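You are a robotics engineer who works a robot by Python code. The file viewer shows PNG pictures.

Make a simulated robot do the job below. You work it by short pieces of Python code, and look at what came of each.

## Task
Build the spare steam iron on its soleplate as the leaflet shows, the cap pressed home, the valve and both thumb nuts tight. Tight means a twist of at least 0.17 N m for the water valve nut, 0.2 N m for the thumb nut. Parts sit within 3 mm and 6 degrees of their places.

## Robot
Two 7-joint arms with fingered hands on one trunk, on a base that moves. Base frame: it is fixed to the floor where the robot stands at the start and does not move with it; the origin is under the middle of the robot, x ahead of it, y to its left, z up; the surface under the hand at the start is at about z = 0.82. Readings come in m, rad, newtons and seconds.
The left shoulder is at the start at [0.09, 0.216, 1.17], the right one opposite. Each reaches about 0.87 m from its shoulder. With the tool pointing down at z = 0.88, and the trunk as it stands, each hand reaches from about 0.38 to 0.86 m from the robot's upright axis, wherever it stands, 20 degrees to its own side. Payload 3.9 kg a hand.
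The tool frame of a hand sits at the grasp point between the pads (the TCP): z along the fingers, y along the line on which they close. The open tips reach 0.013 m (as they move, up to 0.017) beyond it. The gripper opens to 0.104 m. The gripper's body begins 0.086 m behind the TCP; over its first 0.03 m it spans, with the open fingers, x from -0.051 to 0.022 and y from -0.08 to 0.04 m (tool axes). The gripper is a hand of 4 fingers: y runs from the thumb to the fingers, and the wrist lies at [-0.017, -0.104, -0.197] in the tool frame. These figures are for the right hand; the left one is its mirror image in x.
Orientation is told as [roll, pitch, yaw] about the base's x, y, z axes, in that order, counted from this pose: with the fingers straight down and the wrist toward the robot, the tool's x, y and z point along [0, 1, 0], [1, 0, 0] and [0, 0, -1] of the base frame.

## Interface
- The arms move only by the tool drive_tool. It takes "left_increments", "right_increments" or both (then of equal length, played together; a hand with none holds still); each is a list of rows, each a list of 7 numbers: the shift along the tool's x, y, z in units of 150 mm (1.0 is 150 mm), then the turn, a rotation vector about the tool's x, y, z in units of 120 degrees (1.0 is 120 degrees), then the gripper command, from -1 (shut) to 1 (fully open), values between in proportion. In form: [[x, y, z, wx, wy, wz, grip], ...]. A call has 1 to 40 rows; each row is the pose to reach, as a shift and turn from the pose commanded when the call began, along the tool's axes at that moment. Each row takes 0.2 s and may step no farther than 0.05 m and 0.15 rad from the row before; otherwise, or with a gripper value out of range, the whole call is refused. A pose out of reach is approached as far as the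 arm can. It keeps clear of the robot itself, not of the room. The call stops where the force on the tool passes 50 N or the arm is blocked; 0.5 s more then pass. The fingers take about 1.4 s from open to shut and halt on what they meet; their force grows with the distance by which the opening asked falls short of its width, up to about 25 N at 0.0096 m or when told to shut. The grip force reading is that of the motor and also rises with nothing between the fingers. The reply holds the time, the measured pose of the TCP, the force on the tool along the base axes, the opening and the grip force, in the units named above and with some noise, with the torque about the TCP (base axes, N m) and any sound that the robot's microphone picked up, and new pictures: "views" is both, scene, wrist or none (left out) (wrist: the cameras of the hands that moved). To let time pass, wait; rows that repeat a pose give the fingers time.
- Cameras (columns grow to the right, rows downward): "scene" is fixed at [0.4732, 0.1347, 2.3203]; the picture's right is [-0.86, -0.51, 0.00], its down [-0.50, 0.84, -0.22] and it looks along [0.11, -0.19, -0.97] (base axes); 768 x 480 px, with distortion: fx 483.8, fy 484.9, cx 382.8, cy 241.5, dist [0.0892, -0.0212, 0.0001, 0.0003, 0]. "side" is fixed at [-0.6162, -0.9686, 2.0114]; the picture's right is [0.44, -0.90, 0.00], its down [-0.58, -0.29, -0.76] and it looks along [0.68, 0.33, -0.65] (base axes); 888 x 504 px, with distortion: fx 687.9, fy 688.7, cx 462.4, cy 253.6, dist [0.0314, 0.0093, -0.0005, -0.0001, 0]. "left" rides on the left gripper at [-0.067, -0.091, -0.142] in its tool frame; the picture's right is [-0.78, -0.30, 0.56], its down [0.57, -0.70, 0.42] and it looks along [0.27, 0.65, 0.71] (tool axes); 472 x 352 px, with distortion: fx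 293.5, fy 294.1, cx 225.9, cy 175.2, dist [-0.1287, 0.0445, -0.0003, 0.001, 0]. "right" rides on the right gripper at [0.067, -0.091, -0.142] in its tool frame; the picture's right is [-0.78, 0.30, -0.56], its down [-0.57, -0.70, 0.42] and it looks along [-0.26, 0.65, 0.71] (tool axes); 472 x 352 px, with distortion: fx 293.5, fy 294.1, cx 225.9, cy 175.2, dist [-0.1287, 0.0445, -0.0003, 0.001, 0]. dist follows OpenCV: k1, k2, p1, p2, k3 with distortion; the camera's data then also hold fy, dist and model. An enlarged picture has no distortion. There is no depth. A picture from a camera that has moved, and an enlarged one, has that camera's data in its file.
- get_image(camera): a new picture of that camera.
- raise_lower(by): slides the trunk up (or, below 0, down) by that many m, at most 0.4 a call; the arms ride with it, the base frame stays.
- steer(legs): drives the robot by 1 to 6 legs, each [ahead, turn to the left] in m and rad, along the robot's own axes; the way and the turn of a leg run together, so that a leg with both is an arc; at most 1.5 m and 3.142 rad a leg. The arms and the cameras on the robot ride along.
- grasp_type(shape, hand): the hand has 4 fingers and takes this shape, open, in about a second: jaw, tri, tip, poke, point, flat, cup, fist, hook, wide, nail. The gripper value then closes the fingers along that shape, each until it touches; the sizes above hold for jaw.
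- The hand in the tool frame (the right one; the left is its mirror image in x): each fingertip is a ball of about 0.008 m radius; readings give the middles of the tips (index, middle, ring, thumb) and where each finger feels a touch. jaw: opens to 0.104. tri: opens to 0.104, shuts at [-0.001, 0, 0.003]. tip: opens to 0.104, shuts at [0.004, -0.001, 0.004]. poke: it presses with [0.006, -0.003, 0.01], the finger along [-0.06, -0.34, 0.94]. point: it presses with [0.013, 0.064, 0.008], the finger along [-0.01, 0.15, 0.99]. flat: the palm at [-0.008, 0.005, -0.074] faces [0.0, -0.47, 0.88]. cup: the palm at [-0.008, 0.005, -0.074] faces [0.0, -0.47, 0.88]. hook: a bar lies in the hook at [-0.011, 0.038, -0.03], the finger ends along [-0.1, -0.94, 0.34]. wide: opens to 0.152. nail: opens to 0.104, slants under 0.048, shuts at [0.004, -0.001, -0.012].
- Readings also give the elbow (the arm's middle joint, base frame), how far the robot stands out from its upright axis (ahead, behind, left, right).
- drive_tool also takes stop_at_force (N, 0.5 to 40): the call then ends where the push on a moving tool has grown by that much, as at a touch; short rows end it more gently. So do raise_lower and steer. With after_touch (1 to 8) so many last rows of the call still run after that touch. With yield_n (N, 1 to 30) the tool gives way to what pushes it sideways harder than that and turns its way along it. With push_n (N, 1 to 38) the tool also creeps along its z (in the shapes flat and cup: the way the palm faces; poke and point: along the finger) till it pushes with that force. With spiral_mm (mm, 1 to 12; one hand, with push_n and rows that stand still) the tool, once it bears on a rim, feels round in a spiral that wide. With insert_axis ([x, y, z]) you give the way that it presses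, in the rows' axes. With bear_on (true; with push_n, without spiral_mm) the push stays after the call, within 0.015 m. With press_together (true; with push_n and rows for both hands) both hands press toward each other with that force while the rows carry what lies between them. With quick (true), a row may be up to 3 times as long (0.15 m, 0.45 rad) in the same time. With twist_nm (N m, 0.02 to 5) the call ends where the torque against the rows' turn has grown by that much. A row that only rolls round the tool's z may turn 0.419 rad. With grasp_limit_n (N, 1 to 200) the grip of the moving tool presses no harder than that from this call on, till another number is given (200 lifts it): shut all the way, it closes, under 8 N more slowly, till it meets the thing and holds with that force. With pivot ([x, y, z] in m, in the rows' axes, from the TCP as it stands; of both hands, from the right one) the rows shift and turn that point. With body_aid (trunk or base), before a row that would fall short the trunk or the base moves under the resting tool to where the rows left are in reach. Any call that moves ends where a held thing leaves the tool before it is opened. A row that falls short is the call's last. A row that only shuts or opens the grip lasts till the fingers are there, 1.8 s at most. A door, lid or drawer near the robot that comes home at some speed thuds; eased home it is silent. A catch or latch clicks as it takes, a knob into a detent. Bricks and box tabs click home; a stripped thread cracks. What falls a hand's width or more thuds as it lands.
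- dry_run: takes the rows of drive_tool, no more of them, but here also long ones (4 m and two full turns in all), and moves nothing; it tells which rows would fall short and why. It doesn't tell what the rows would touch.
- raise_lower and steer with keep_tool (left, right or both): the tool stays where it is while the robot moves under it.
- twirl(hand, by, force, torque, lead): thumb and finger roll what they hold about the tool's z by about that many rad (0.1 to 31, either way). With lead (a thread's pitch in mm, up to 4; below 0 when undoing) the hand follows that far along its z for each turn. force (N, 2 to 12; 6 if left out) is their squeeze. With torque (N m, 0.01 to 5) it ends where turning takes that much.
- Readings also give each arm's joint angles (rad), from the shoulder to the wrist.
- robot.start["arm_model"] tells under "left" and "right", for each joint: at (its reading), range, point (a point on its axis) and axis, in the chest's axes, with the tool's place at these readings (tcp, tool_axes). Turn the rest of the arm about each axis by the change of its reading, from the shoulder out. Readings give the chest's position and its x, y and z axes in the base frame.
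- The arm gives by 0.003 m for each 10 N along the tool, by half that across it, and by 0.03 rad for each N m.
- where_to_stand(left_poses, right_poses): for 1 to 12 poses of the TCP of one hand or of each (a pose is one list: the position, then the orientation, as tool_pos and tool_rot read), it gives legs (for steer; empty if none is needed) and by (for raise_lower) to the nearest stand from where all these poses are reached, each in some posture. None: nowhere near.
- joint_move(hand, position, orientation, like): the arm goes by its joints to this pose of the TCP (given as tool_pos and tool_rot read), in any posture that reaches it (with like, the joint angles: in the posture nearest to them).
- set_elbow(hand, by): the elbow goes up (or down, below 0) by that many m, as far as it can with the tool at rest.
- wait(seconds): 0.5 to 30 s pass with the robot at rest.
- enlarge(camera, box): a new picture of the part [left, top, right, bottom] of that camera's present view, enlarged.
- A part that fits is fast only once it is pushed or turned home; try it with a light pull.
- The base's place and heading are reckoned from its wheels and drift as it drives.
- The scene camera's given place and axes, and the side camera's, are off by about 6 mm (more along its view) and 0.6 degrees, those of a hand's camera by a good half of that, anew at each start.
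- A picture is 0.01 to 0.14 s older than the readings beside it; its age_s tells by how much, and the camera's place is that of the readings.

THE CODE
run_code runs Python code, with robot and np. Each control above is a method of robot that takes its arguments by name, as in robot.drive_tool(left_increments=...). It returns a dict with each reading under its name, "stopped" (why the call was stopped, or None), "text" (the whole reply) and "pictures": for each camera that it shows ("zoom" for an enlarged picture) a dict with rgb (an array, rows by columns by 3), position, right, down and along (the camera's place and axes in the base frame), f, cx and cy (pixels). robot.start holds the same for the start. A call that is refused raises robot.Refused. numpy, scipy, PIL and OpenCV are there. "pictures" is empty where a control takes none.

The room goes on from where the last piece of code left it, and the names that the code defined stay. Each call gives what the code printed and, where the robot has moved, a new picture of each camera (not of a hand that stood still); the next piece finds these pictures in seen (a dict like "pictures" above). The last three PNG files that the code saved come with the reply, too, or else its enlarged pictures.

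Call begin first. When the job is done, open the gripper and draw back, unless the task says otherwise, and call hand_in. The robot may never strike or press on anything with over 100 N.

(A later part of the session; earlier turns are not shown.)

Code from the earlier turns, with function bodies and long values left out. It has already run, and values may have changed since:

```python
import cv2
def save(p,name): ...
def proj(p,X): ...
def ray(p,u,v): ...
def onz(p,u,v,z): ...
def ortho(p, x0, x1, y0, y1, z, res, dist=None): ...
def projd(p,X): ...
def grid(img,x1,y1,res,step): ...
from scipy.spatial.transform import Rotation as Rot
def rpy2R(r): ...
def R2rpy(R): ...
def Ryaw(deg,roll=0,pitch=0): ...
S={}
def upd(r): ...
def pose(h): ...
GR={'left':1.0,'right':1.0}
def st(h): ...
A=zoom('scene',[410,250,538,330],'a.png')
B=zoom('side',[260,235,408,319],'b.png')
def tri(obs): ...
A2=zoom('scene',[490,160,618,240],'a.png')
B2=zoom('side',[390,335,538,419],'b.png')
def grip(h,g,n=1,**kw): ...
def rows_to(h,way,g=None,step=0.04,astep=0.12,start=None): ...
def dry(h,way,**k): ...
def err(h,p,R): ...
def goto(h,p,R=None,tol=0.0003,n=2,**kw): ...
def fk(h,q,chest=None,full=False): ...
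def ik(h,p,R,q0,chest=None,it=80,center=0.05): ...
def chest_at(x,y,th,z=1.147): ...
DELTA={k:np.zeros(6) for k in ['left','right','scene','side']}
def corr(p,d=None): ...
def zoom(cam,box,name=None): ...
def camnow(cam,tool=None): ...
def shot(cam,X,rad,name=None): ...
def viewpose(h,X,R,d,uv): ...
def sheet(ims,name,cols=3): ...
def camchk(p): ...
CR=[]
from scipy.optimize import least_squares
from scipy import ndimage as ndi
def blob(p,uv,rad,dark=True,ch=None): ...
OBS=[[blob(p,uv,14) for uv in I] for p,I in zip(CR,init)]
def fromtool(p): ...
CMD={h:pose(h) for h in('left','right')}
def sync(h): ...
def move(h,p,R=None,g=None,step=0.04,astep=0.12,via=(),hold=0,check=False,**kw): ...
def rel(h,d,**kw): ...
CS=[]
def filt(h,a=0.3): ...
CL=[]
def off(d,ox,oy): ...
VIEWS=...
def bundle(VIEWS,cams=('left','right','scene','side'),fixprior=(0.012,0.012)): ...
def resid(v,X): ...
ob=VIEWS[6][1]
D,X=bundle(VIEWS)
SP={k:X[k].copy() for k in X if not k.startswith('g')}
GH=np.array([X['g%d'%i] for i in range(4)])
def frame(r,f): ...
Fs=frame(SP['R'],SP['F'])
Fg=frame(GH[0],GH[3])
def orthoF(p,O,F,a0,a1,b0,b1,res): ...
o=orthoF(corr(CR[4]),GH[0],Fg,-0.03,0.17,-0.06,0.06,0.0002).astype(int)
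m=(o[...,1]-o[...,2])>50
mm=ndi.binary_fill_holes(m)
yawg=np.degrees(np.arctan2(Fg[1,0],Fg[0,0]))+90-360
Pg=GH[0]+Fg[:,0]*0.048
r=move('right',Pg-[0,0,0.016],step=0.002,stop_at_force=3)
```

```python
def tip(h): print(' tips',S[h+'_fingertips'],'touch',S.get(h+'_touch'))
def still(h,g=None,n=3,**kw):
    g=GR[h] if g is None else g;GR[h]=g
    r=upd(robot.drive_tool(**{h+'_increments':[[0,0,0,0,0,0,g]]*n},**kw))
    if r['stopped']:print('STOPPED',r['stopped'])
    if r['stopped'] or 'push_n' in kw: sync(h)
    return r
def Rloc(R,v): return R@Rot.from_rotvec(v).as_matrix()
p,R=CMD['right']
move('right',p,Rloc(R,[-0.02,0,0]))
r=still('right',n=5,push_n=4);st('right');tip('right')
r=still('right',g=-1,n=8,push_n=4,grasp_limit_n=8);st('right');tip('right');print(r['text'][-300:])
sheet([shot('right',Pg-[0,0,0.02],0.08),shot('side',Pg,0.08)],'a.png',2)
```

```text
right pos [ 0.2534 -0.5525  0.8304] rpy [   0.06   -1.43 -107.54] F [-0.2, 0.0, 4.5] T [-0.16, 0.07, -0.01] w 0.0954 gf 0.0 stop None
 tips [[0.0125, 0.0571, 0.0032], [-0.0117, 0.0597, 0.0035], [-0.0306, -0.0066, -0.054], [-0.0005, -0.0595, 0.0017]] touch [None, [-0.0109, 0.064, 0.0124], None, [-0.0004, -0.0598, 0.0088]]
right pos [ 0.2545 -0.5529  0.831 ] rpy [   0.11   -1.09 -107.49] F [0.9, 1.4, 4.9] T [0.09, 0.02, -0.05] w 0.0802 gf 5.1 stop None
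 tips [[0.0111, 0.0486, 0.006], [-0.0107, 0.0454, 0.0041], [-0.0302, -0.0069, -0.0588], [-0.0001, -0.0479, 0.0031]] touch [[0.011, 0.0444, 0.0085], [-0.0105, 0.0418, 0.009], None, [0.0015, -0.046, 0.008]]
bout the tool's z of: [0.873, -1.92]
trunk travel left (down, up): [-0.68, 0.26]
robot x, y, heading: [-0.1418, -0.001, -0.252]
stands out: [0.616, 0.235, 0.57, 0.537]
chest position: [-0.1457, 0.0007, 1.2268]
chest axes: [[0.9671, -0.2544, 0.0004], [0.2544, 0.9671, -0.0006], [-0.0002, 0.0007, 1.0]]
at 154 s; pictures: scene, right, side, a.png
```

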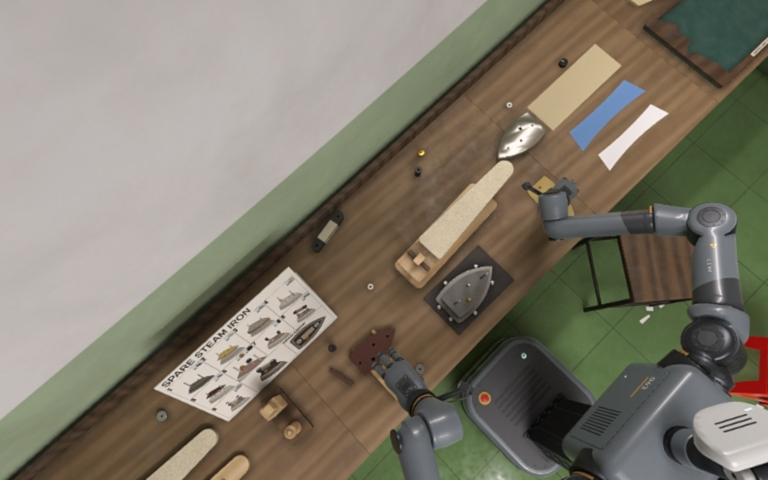

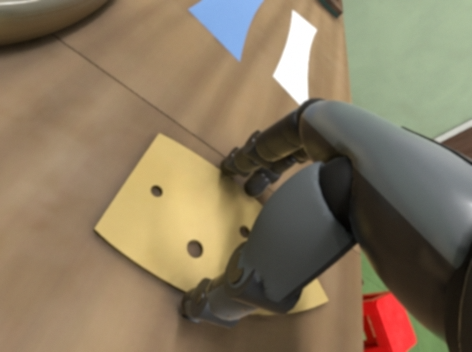

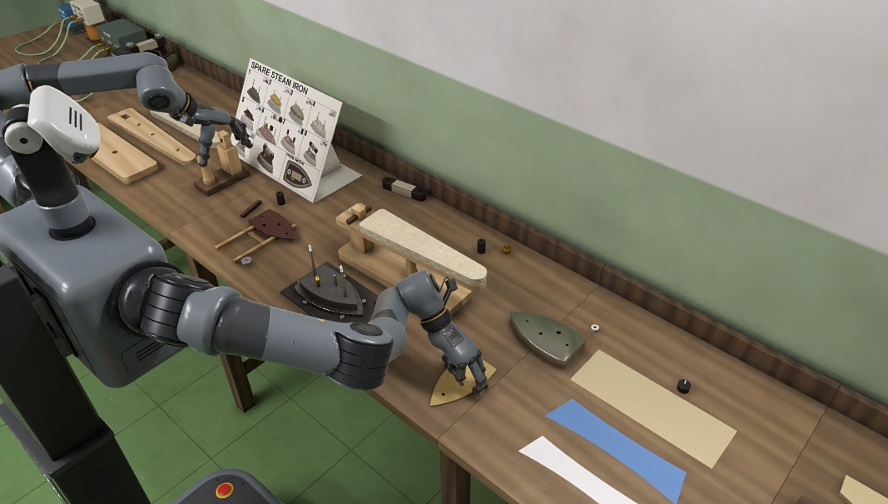

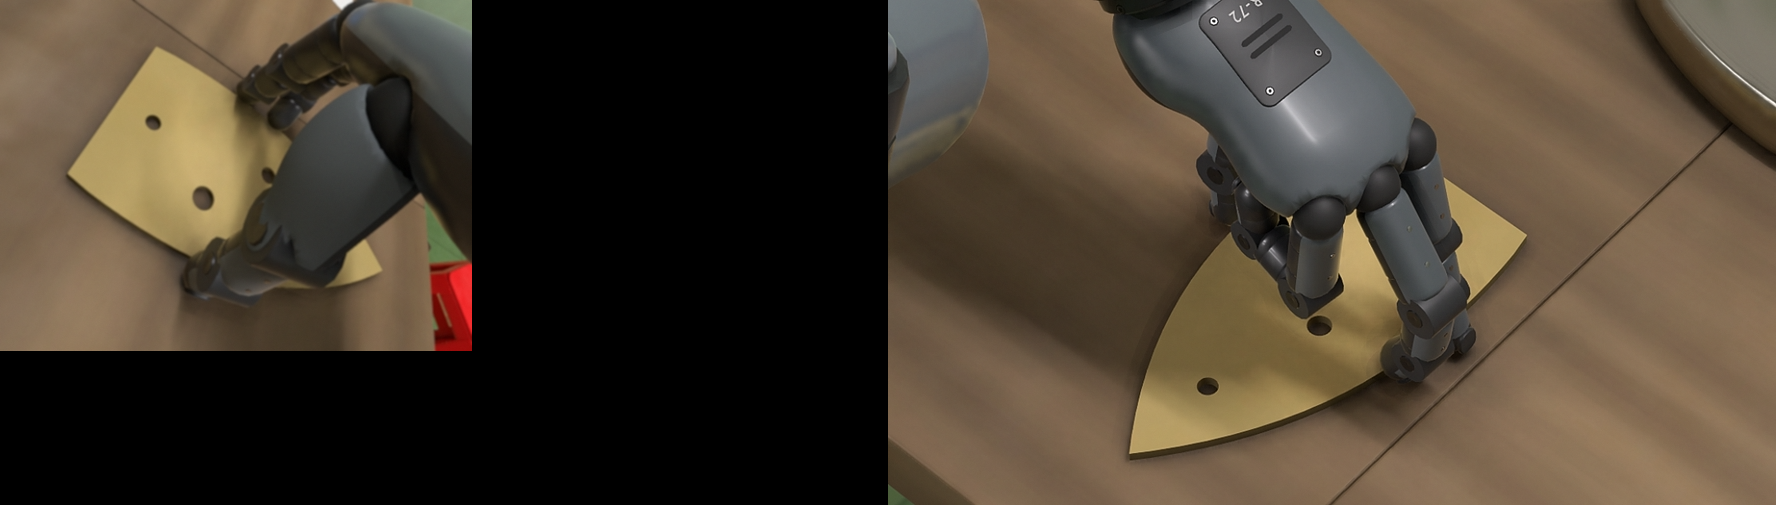

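```python
rel('right',[0,0,0.012],step=0.002,hold=2);st('right');tip('right')
sheet([shot('right',Pg-[0,0,0.01],0.08),shot('side',Pg,0.08)],'a.png',2)
```

```text
STOPPED stopped in row 8 (right hand): the held thing left the tool; the commanded pose is now the measured one
right pos [ 0.2523 -0.5508  0.8395] rpy [   0.    -1.2 -107.6] F [0.0, -0.8, -0.3] T [-0.03, 0.0, -0.02] w 0.055 gf 0.1 stop stopped in row 8 (right hand): the held thing left the tool; the commanded pose is now the measured one
 tips [[0.0114, 0.0485, 0.0036], [-0.0114, 0.0319, 0.0035], [-0.0301, -0.0073, -0.0537], [0.0001, -0.0302, 0.0034]] touch [[0.011, 0.0444, 0.0085], [-0.0105, 0.0418, 0.009], None, [0.0015, -0.046, 0.008]]
at 158 s; pictures: scene, right, side, a.png
```

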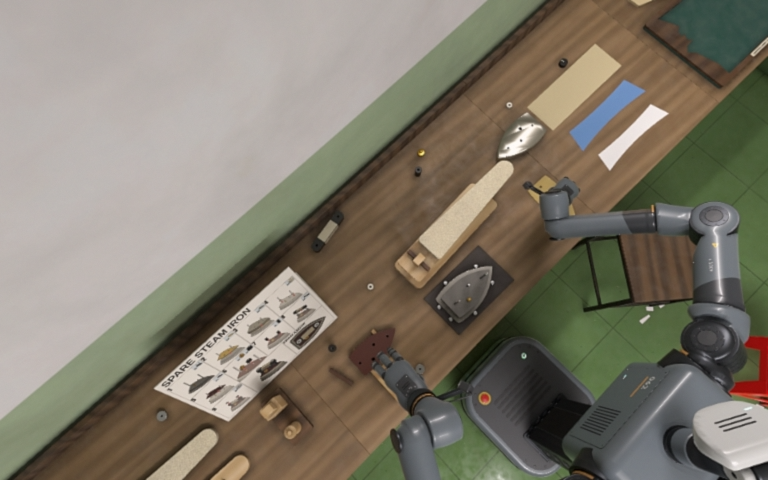

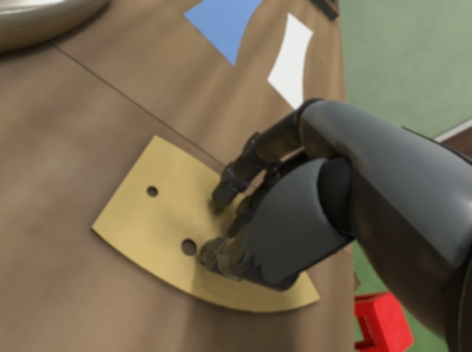

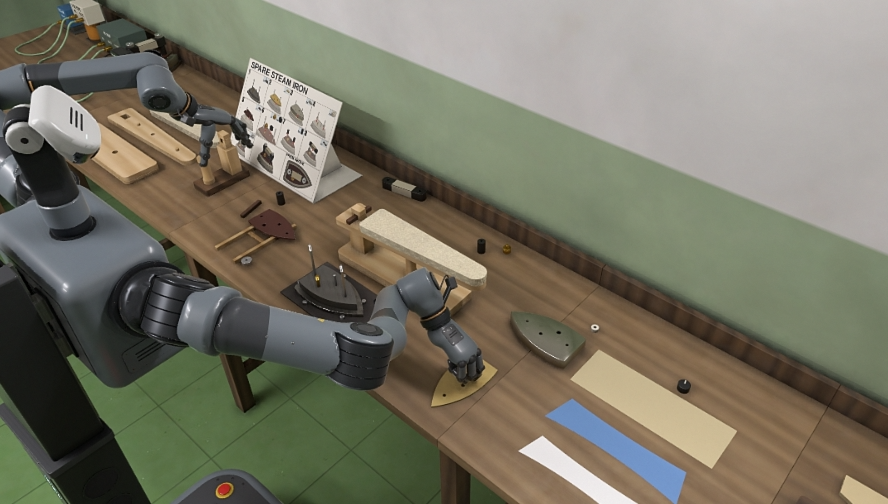

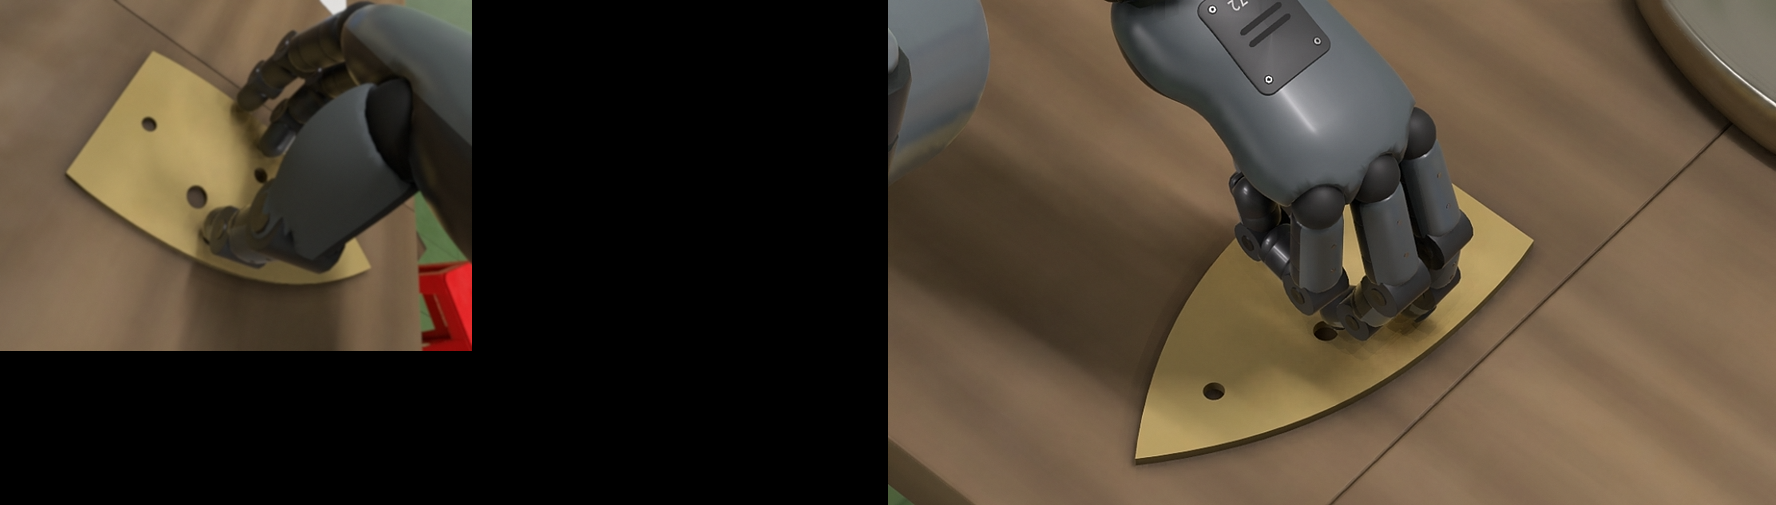

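```python
ZT=0.8207
rel('right',[0,0,0.03],step=0.01);still('right',g=1,n=4,grasp_limit_n=200)
R=Ryaw(-90);P=viewpose('right',[0.18,-0.53,ZT],R,0.36,(120,200));print(P)
move('right',P,R,hold=2,check=True);filt('right')
pa=shot('right',[0.18,-0.53,ZT],0.14);pb=shot('scene',[0.18,-0.53,ZT],0.14);pc=shot('side',[0.18,-0.53,ZT],0.14)
O=np.array([GH[0][0],GH[0][1],ZT])
def gridF(img,a0,b1,res,step):
    img=img.copy();H,W=img.shape[:2]
    for a in np.arange(np.ceil(a0/step)*step,a0+W*res,step):
        u=int(round((a-a0)/res));cv2.line(img,(u,0),(u,H),(0,255,255),1);cv2.putText(img,'%d'%round(a*1000),(u+2,10),0,0.4,(255,255,0),1)
    for b in np.arange(np.floor(b1/step)*step,b1-H*res,-step):
        v=int(round((b1-b)/res));cv2.line(img,(0,v),(W,v),(0,255,255),1);cv2.putText(img,'%d'%round(b*1000),(2,v-2),0,0.4,(255,255,0),1)
    return img
sheet([gridF(orthoF(q,O,Fg,-0.03,0.25,-0.09,0.09,0.0004),-0.03,0.09,0.0004,0.02) for q in (pa,pb,pc)],'a.png',2)
```

```text
[ 0.1244 -0.4588  0.9994]
at 165 s; pictures: scene, right, side, a.png
```

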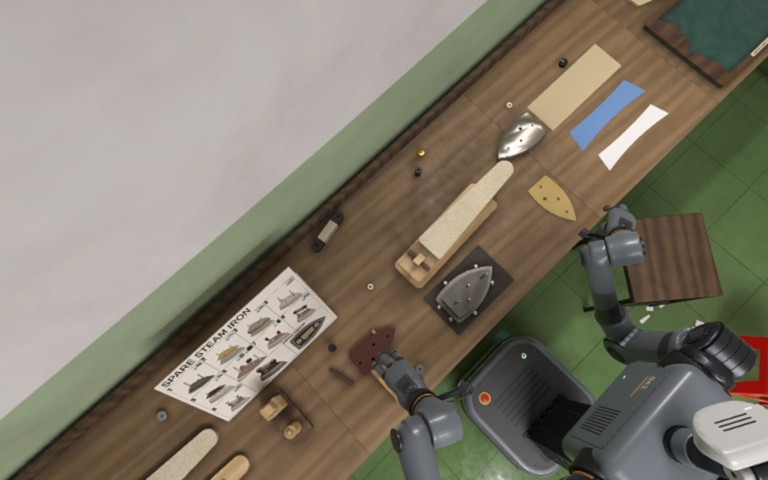

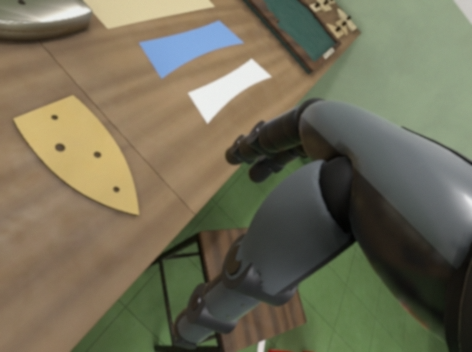

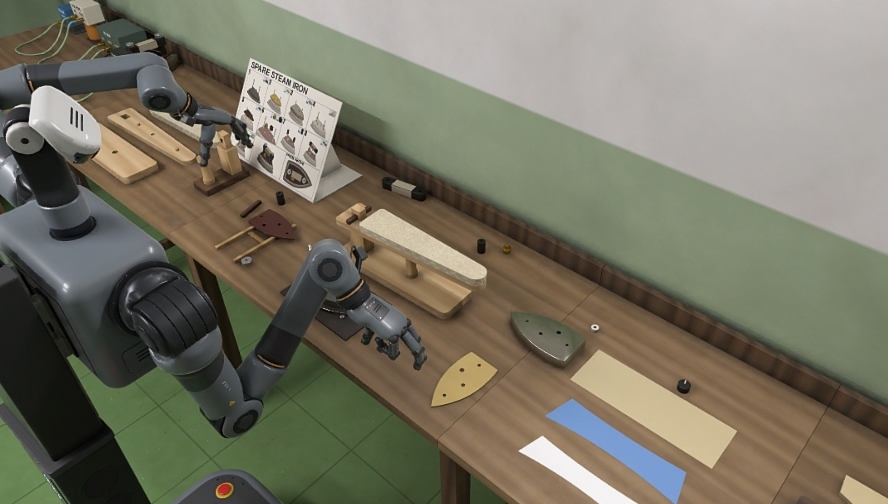

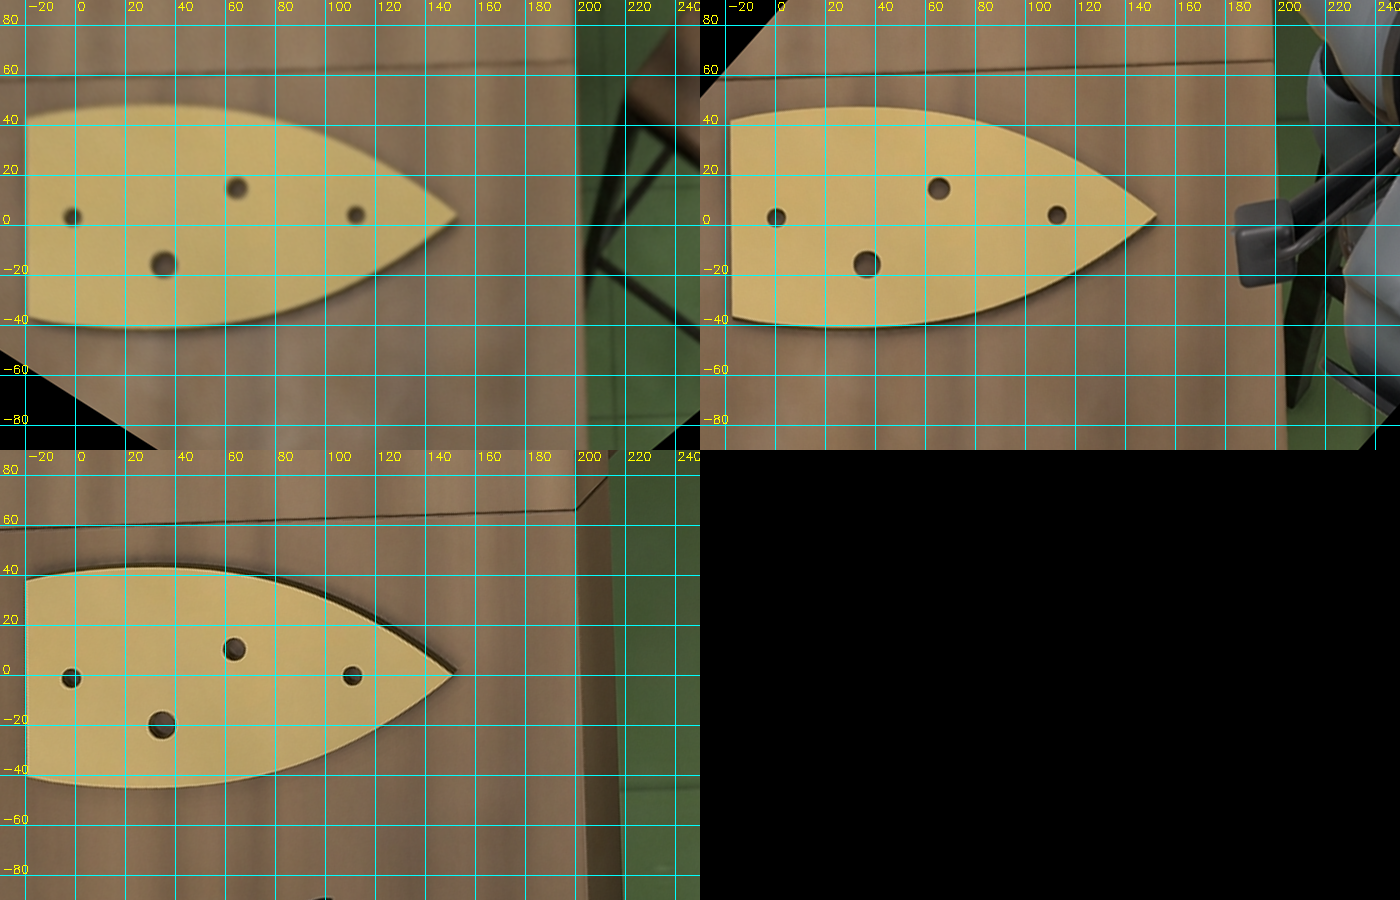

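```python
print(S['right_elbow'])
P1=GH[0]+Fg@np.array([0.015,0.001,0]);P1[2]=0.86
move('right',P1+[0,0,0.09],Ryaw(yawg),g=0.0,check=True);filt('right')
r=upd(robot.set_elbow(hand='right',by=0.15));print(S['right_elbow'],S['right_joint angles'])
move('right',P1-[0,0,0.012],hold=2,check=True);filt('right');tip('right')
move('right',P1-[0,0,0.03],step=0.002,stop_at_force=2);st('right');S.pop('right_touch',None)
still('right',n=4,push_n=3);st('right');tip('right')
rel('right',Fg[:,0]*0.08,step=0.005,push_n=3);st('right');tip('right')
pa=shot('right',[0.18,-0.53,ZT],0.12);pc=shot('side',[0.18,-0.53,ZT],0.12)
O2=O+[0,0,0.0038]
sheet([gridF(orthoF(q,O2,Fg,0.03,0.31,-0.09,0.09,0.0004),0.03,0.09,0.0004,0.02) for q in (pa,pc)],'a.png',2)
```

```text
[-0.0869, -0.2313, 0.9413]
[0.0874, -0.218, 1.03] [0.763, -0.227, 0.745, 1.433, -1.154, -1.588, 1.04]
 tips [[0.0099, 0.0341, 0.0038], [-0.0103, 0.0341, 0.0024], [-0.031, -0.0073, -0.054], [-0.0003, -0.0344, 0.0034]] touch [[0.011, 0.0444, 0.0085], [-0.0105, 0.0418, 0.009], None, [0.0015, -0.046, 0.008]]
STOPPED stopped in row 8 (right hand): the force on the tool changed by as much as was asked; the commanded pose now lies on the row's line, as far along as the tool got
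right pos [ 0.2853 -0.5648  0.8368] rpy [   0.06    0.17 -107.43] F [-0.4, 0.5, 0.5] T [0.02, 0.02, 0.03] w 0.0514 gf 0.0 stop stopped in row 8 (right hand): the force on the tool changed by as much as was asked; the commanded pose now lies on the row's line, as far along as the tool got
right pos [ 0.2838 -0.5634  0.835 ] rpy [   0.06    0.06 -107.43] F [0.0, 0.2, 3.6] T [-0.07, 0.08, 0.03] w 0.0516 gf 0.1 stop None
 tips [[0.0099, 0.0341, 0.0038], [-0.0109, 0.0335, 0.0039], [-0.031, -0.0073, -0.054], [-0.0001, -0.0355, 0.0031]] touch [None, [-0.0117, 0.0326, 0.0134], None, [0.0035, -0.039, 0.0134]]
right pos [ 0.2067 -0.5386  0.8367] rpy [  -0.06   -0.06 -107.43] F [1.2, 0.2, 2.8] T [-0.05, 0.03, 0.03] w 0.0519 gf 0.0 stop None
 tips [[0.0099, 0.0341, 0.0038], [-0.0109, 0.0335, 0.0039], [-0.031, -0.0073, -0.054], [0.0, -0.0357, 0.0019]] touch [None, [-0.01, 0.0324, 0.0134], None, None]
at 176 s; pictures: scene, right, side, a.png
```

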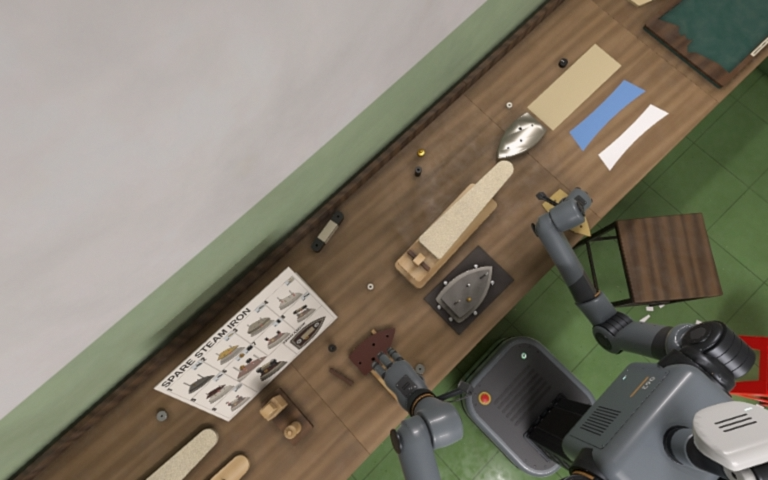

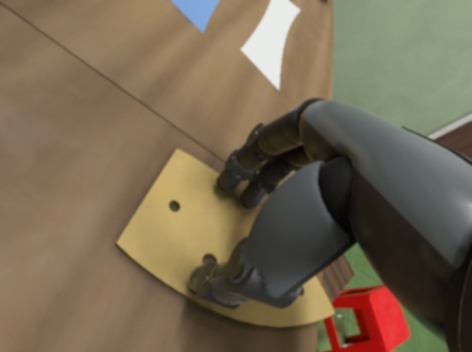

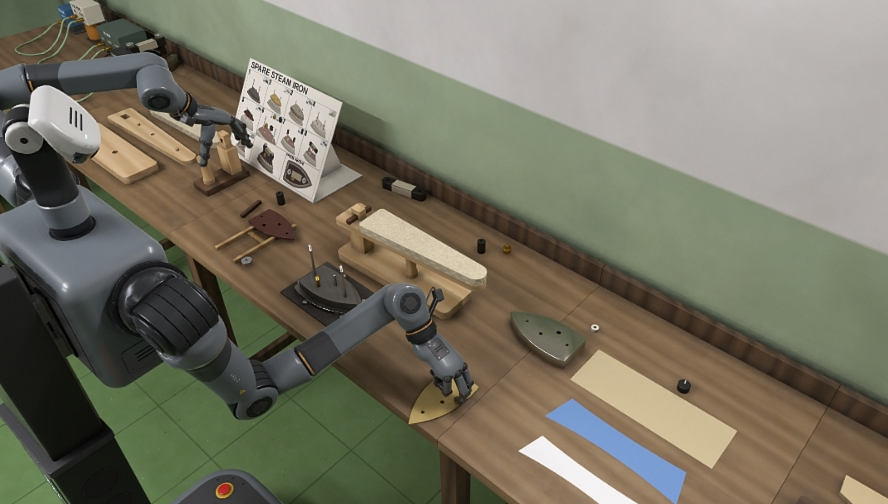

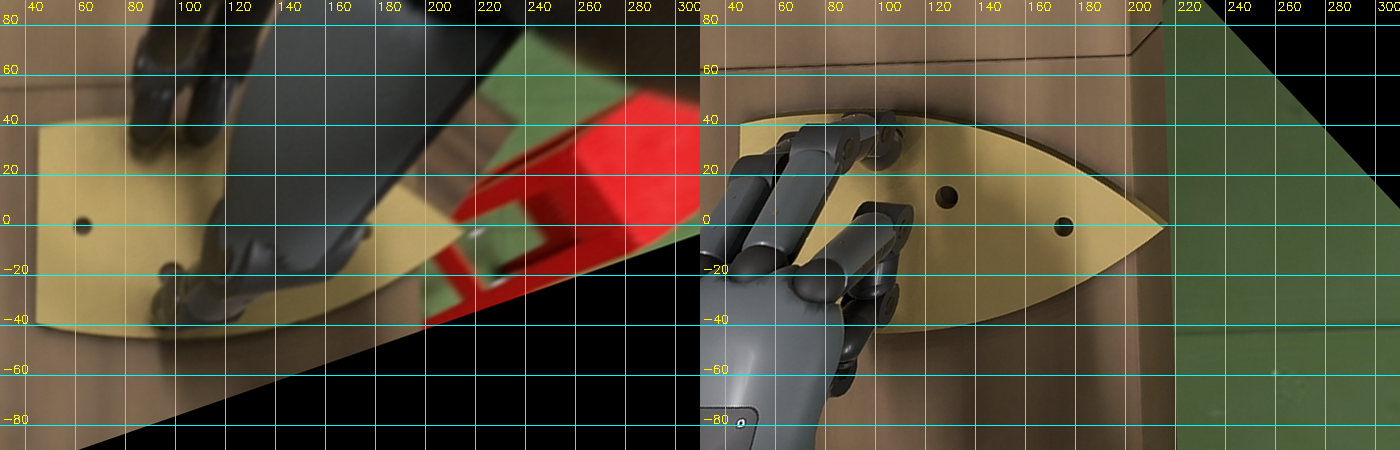

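```python
_upd=upd
def upd(r):
    for k in ('left_touch','right_touch'):
        if 'left_tool_pos' in r: S.pop(k,None)
    S.update({k:v for k,v in r.items() if k!='pictures'}); return r
P1=GH[0]+Fg@np.array([0.063+0.002,0.001,0]);P1[2]=0.846
rel('right',[0,0,0.012],step=0.004)
move('right',P1,Ryaw(yawg),step=0.015,hold=1)
move('right',P1-[0,0,0.014],step=0.002,stop_at_force=2)
still('right',n=4,push_n=3);st('right');tip('right')
rel('right',Fg[:,0]*0.065,step=0.004,push_n=3);st('right');tip('right');print(S['right_elbow'])
def look_g():
    pa=shot('right',[0.16,-0.53,ZT],0.12);pc=shot('side',[0.15,-0.53,ZT],0.12)
    sheet([gridF(orthoF(q,O2,Fg,0.07,0.32,-0.07,0.07,0.0003),0.07,0.07,0.0003,0.02) for q in (pa,pc)],'a.png',2);return pa,pc
pa,pc=look_g()
```

```text
STOPPED stopped in row 6 (right hand): the force on the tool changed by as much as was asked; the commanded pose now lies on the row's line, as far along as the tool got
right pos [ 0.236  -0.5498  0.8364] rpy [   0.06   -0.06 -107.49] F [-0.5, -1.1, 5.3] T [0.03, 0.01, -0.05] w 0.052 gf 0.0 stop None
 tips [[0.0099, 0.0341, 0.0038], [-0.0109, 0.0335, 0.0039], [-0.031, -0.0073, -0.054], [0.0, -0.0338, 0.0029]] touch [None, [-0.0114, 0.0332, 0.013], None, [0.0042, -0.0392, 0.0131]]
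right pos [ 0.1731 -0.5304  0.8366] rpy [  -0.06    0.06 -107.49] F [0.7, 0.8, 2.7] T [0.06, -0.05, -0.02] w 0.0528 gf 0.0 stop None
 tips [[0.0099, 0.0341, 0.0038], [-0.0109, 0.0335, 0.0039], [-0.031, -0.0073, -0.054], [-0.0004, -0.0344, 0.0034]] touch [None, [-0.0109, 0.0325, 0.013], None, [0.0041, -0.0398, 0.0132]]
[-0.0886, -0.2422, 0.9385]
at 185 s; pictures: scene, right, side, a.png
```

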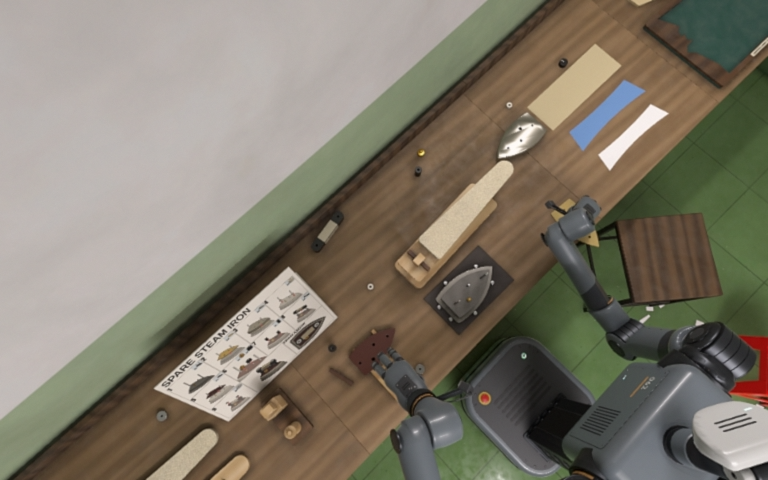

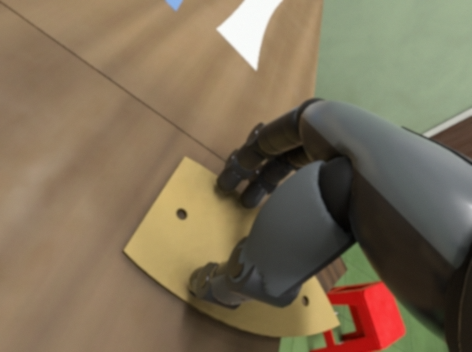

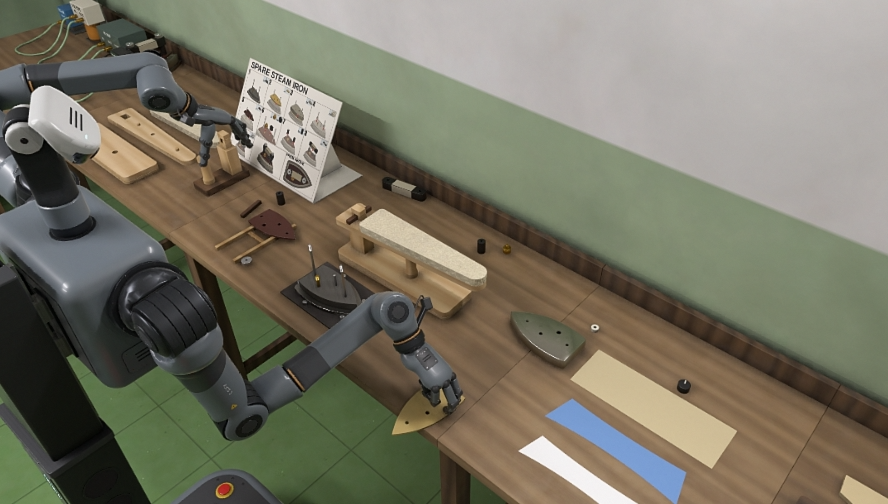

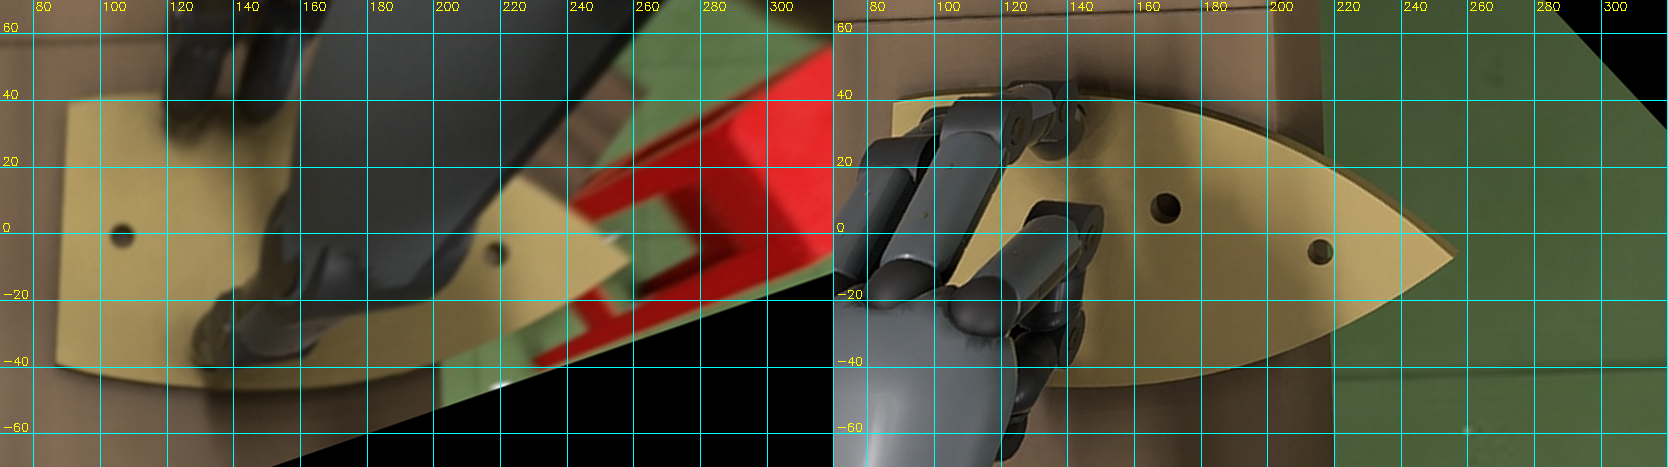

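```python
P1=GH[0]+Fg@np.array([0.105+0.002,0.001,0]);P1[2]=0.846
rel('right',[0,0,0.012],step=0.004)
move('right',P1,Ryaw(yawg-3),step=0.015,hold=1)
move('right',P1-[0,0,0.014],step=0.002,stop_at_force=2)
still('right',n=4,push_n=4);st('right');tip('right')
move('right',CMD['right'][0]+Fg[:,0]*0.034,Ryaw(yawg+3),step=0.002,push_n=4);st('right');tip('right');print(S['right_elbow'])
pa,pc=look_g()
```

```text
STOPPED stopped in row 7 (right hand): the force on the tool changed by as much as was asked; the commanded pose now lies on the row's line, as far along as the tool got
right pos [ 0.1962 -0.535   0.8362] rpy [   0.11   -0.23 -110.35] F [0.1, -1.0, 3.6] T [-0.08, 0.09, 0.01] w 0.0517 gf 0.1 stop None
 tips [[0.0099, 0.0341, 0.0038], [-0.011, 0.0328, 0.0041], [-0.031, -0.0073, -0.054], [-0.0005, -0.0354, 0.0036]] touch [None, [-0.011, 0.0318, 0.0129], None, None]
right pos [ 0.1637 -0.5232  0.836 ] rpy [  -0.06   -0.23 -104.97] F [0.9, -0.8, 4.8] T [-0.03, 0.03, 0.01] w 0.0522 gf 0.1 stop None
 tips [[0.01, 0.0329, 0.0023], [-0.0105, 0.0341, 0.004], [-0.031, -0.0073, -0.054], [-0.0005, -0.0354, 0.0036]] touch [None, [-0.0117, 0.0333, 0.0137], None, [0.0039, -0.0397, 0.0128]]
[-0.1113, -0.2484, 0.9408]
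at 194 s; pictures: scene, right, side, a.png
```

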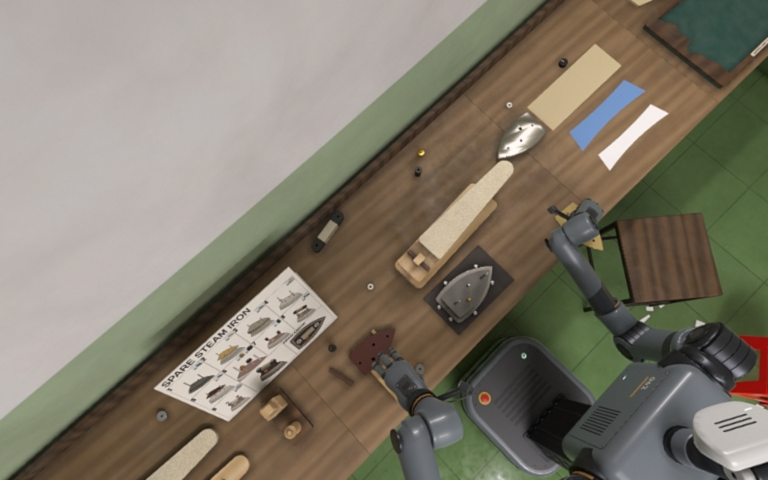

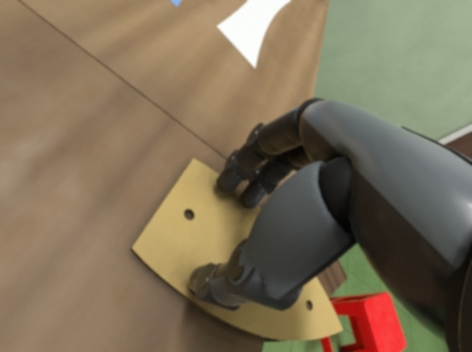

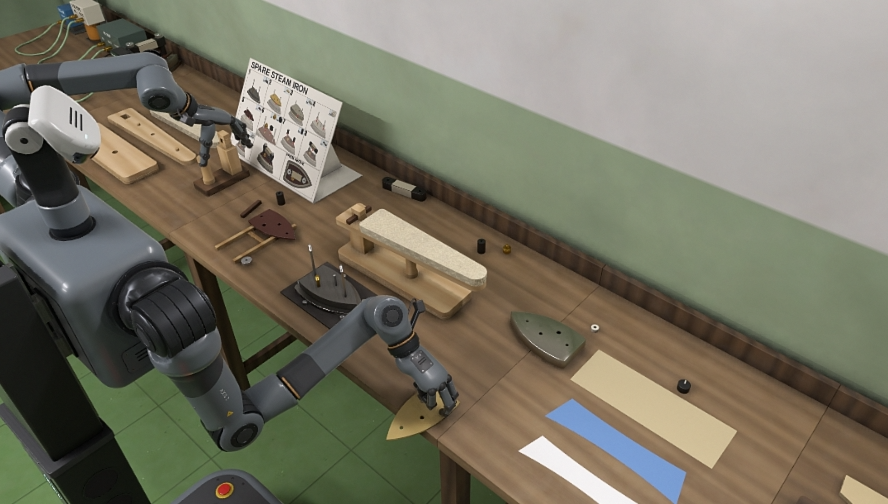

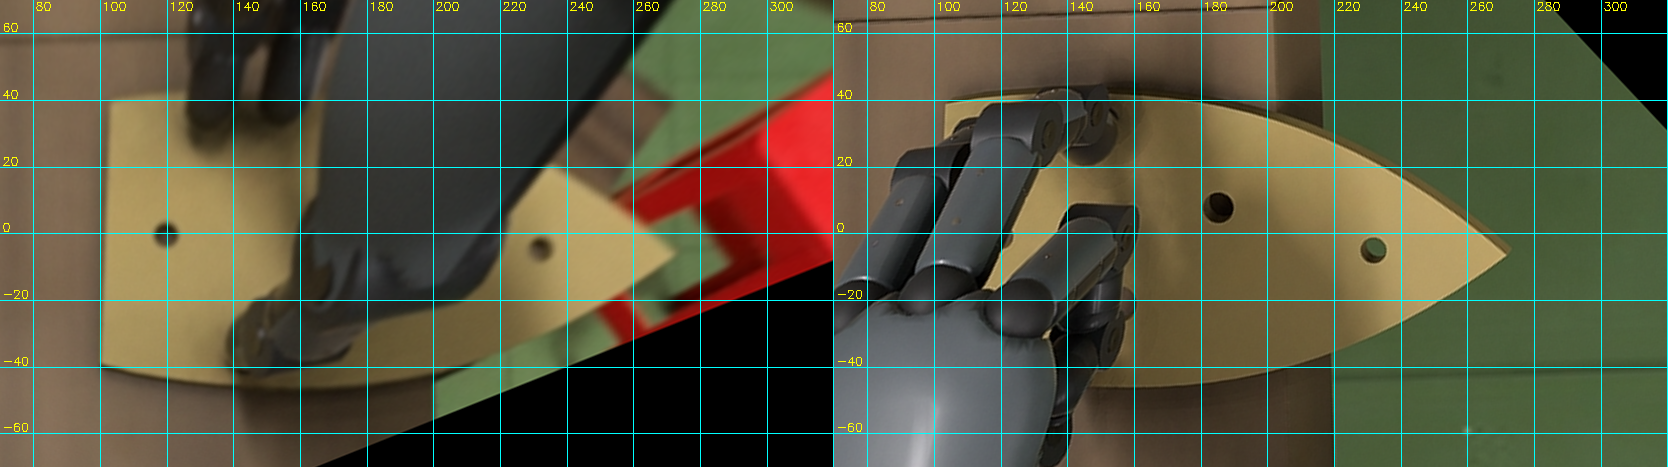

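```python
P1=GH[0]+Fg@np.array([0.083,0.000,0]);P1[2]=0.846
rel('right',[0,0,0.012],step=0.004)
move('right',P1,Ryaw(-96.6),step=0.015,hold=1)
move('right',P1-[0,0,0.018],step=0.002,stop_at_force=2)
still('right',n=3,push_n=1.5);st('right');tip('right')
move('right',CMD['right'][0]+Fg[:,0]*0.02,step=0.002,push_n=1.5);st('right');tip('right')
pa,pc=look_g()
```

```text
STOPPED stopped in row 9 (right hand): the force on the tool changed by as much as was asked; the commanded pose now lies on the row's line, as far along as the tool got
right pos [ 0.2199 -0.5427  0.8331] rpy [  0.     0.4  -96.54] F [0.1, -0.6, 2.4] T [-0.04, 0.03, -0.02] w 0.0513 gf 0.0 stop None
 tips [[0.01, 0.0329, 0.0023], [-0.0107, 0.0339, 0.0041], [-0.031, -0.0073, -0.054], [-0.0002, -0.0344, 0.0033]] touch [None, [-0.0108, 0.0322, 0.0129], None, None]
right pos [ 0.1995 -0.5361  0.8331] rpy [  0.     0.46 -96.43] F [-0.2, 0.2, 0.4] T [-0.04, -0.05, 0.0] w 0.0516 gf 0.0 stop None
 tips [[0.01, 0.0329, 0.0023], [-0.0107, 0.0339, 0.0041], [-0.031, -0.0073, -0.054], [-0.0002, -0.0344, 0.0033]] touch [None, [-0.0115, 0.033, 0.0134], None, None]
at 202 s; pictures: scene, right, side, a.png
```

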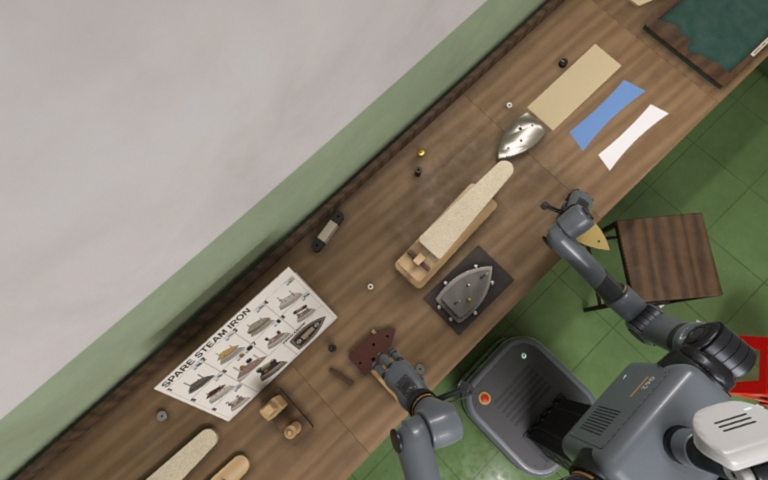

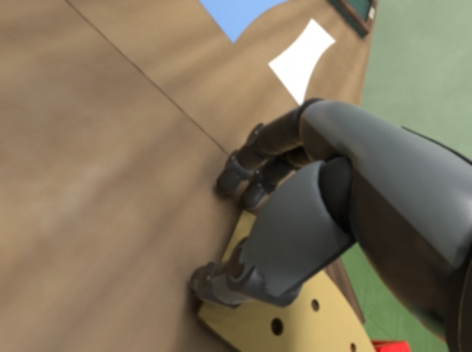

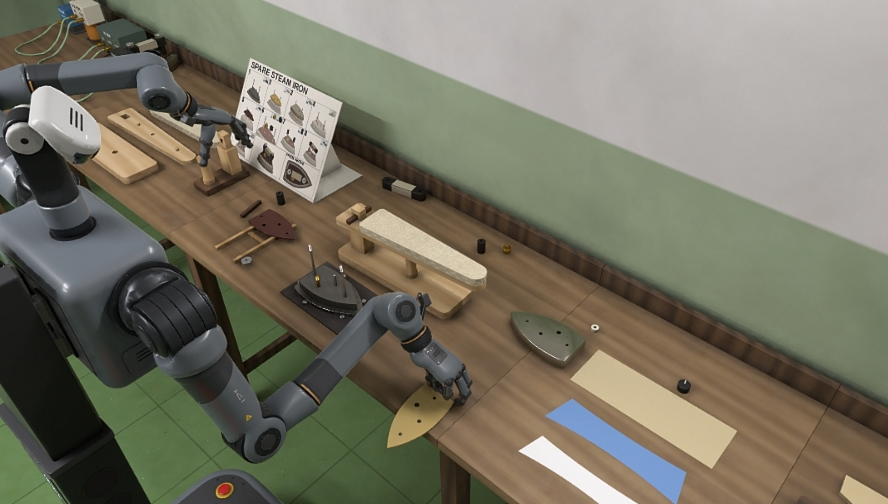

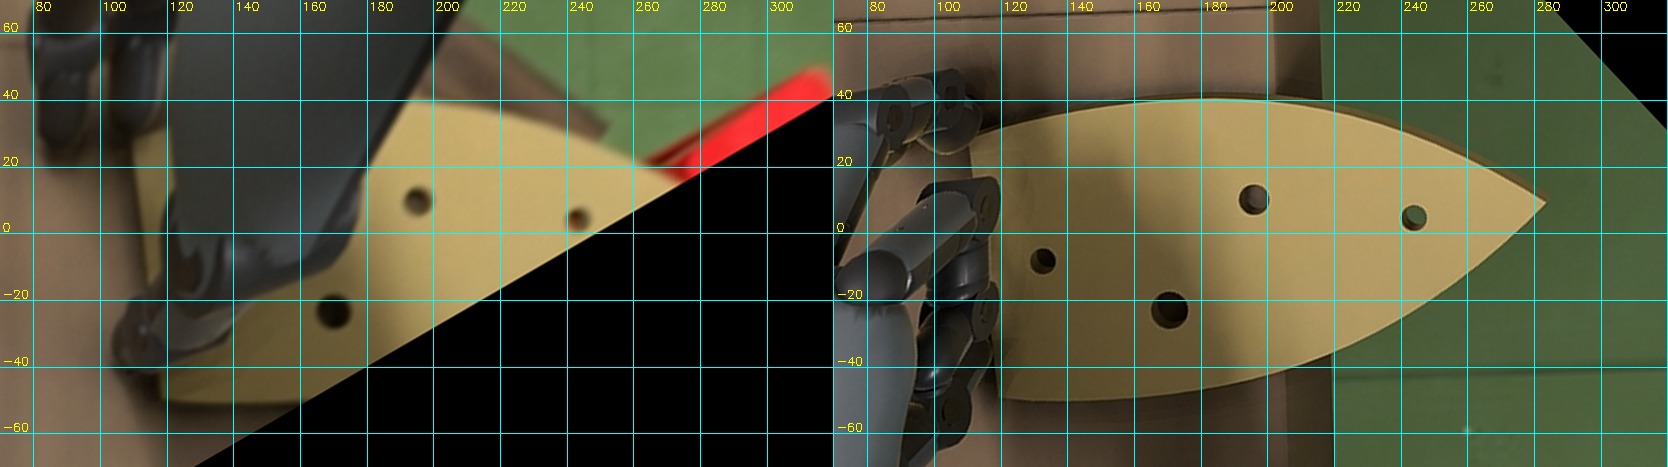

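```python
p=CMD['right'][0].copy()
move('right',p+Fg@np.array([-0.006,0,0.001]),step=0.003)
move('right',p+Fg@np.array([-0.006,-0.008,0.0005]),Ryaw(-101),step=0.003)
move('right',p+Fg@np.array([0.007,-0.008,0.0]),step=0.001,push_n=1.2);st('right');tip('right')
rel('right',Fg@np.array([-0.005,0,0.002]),step=0.003)
rel('right',[0,0,0.06],step=0.015,hold=2);filt('right')
pa,pc=look_g()
```

```text
right pos [ 0.1954 -0.5275  0.8335] rpy [   0.4     0.11 -101.01] F [-0.5, 0.5, 0.8] T [0.01, -0.03, -0.02] w 0.0521 gf 0.0 stop None
 tips [[0.01, 0.0329, 0.0023], [-0.0111, 0.0345, 0.0026], [-0.031, -0.0073, -0.054], [0.0008, -0.0352, 0.003]] touch None
at 209 s; pictures: scene, right, side, a.png
```

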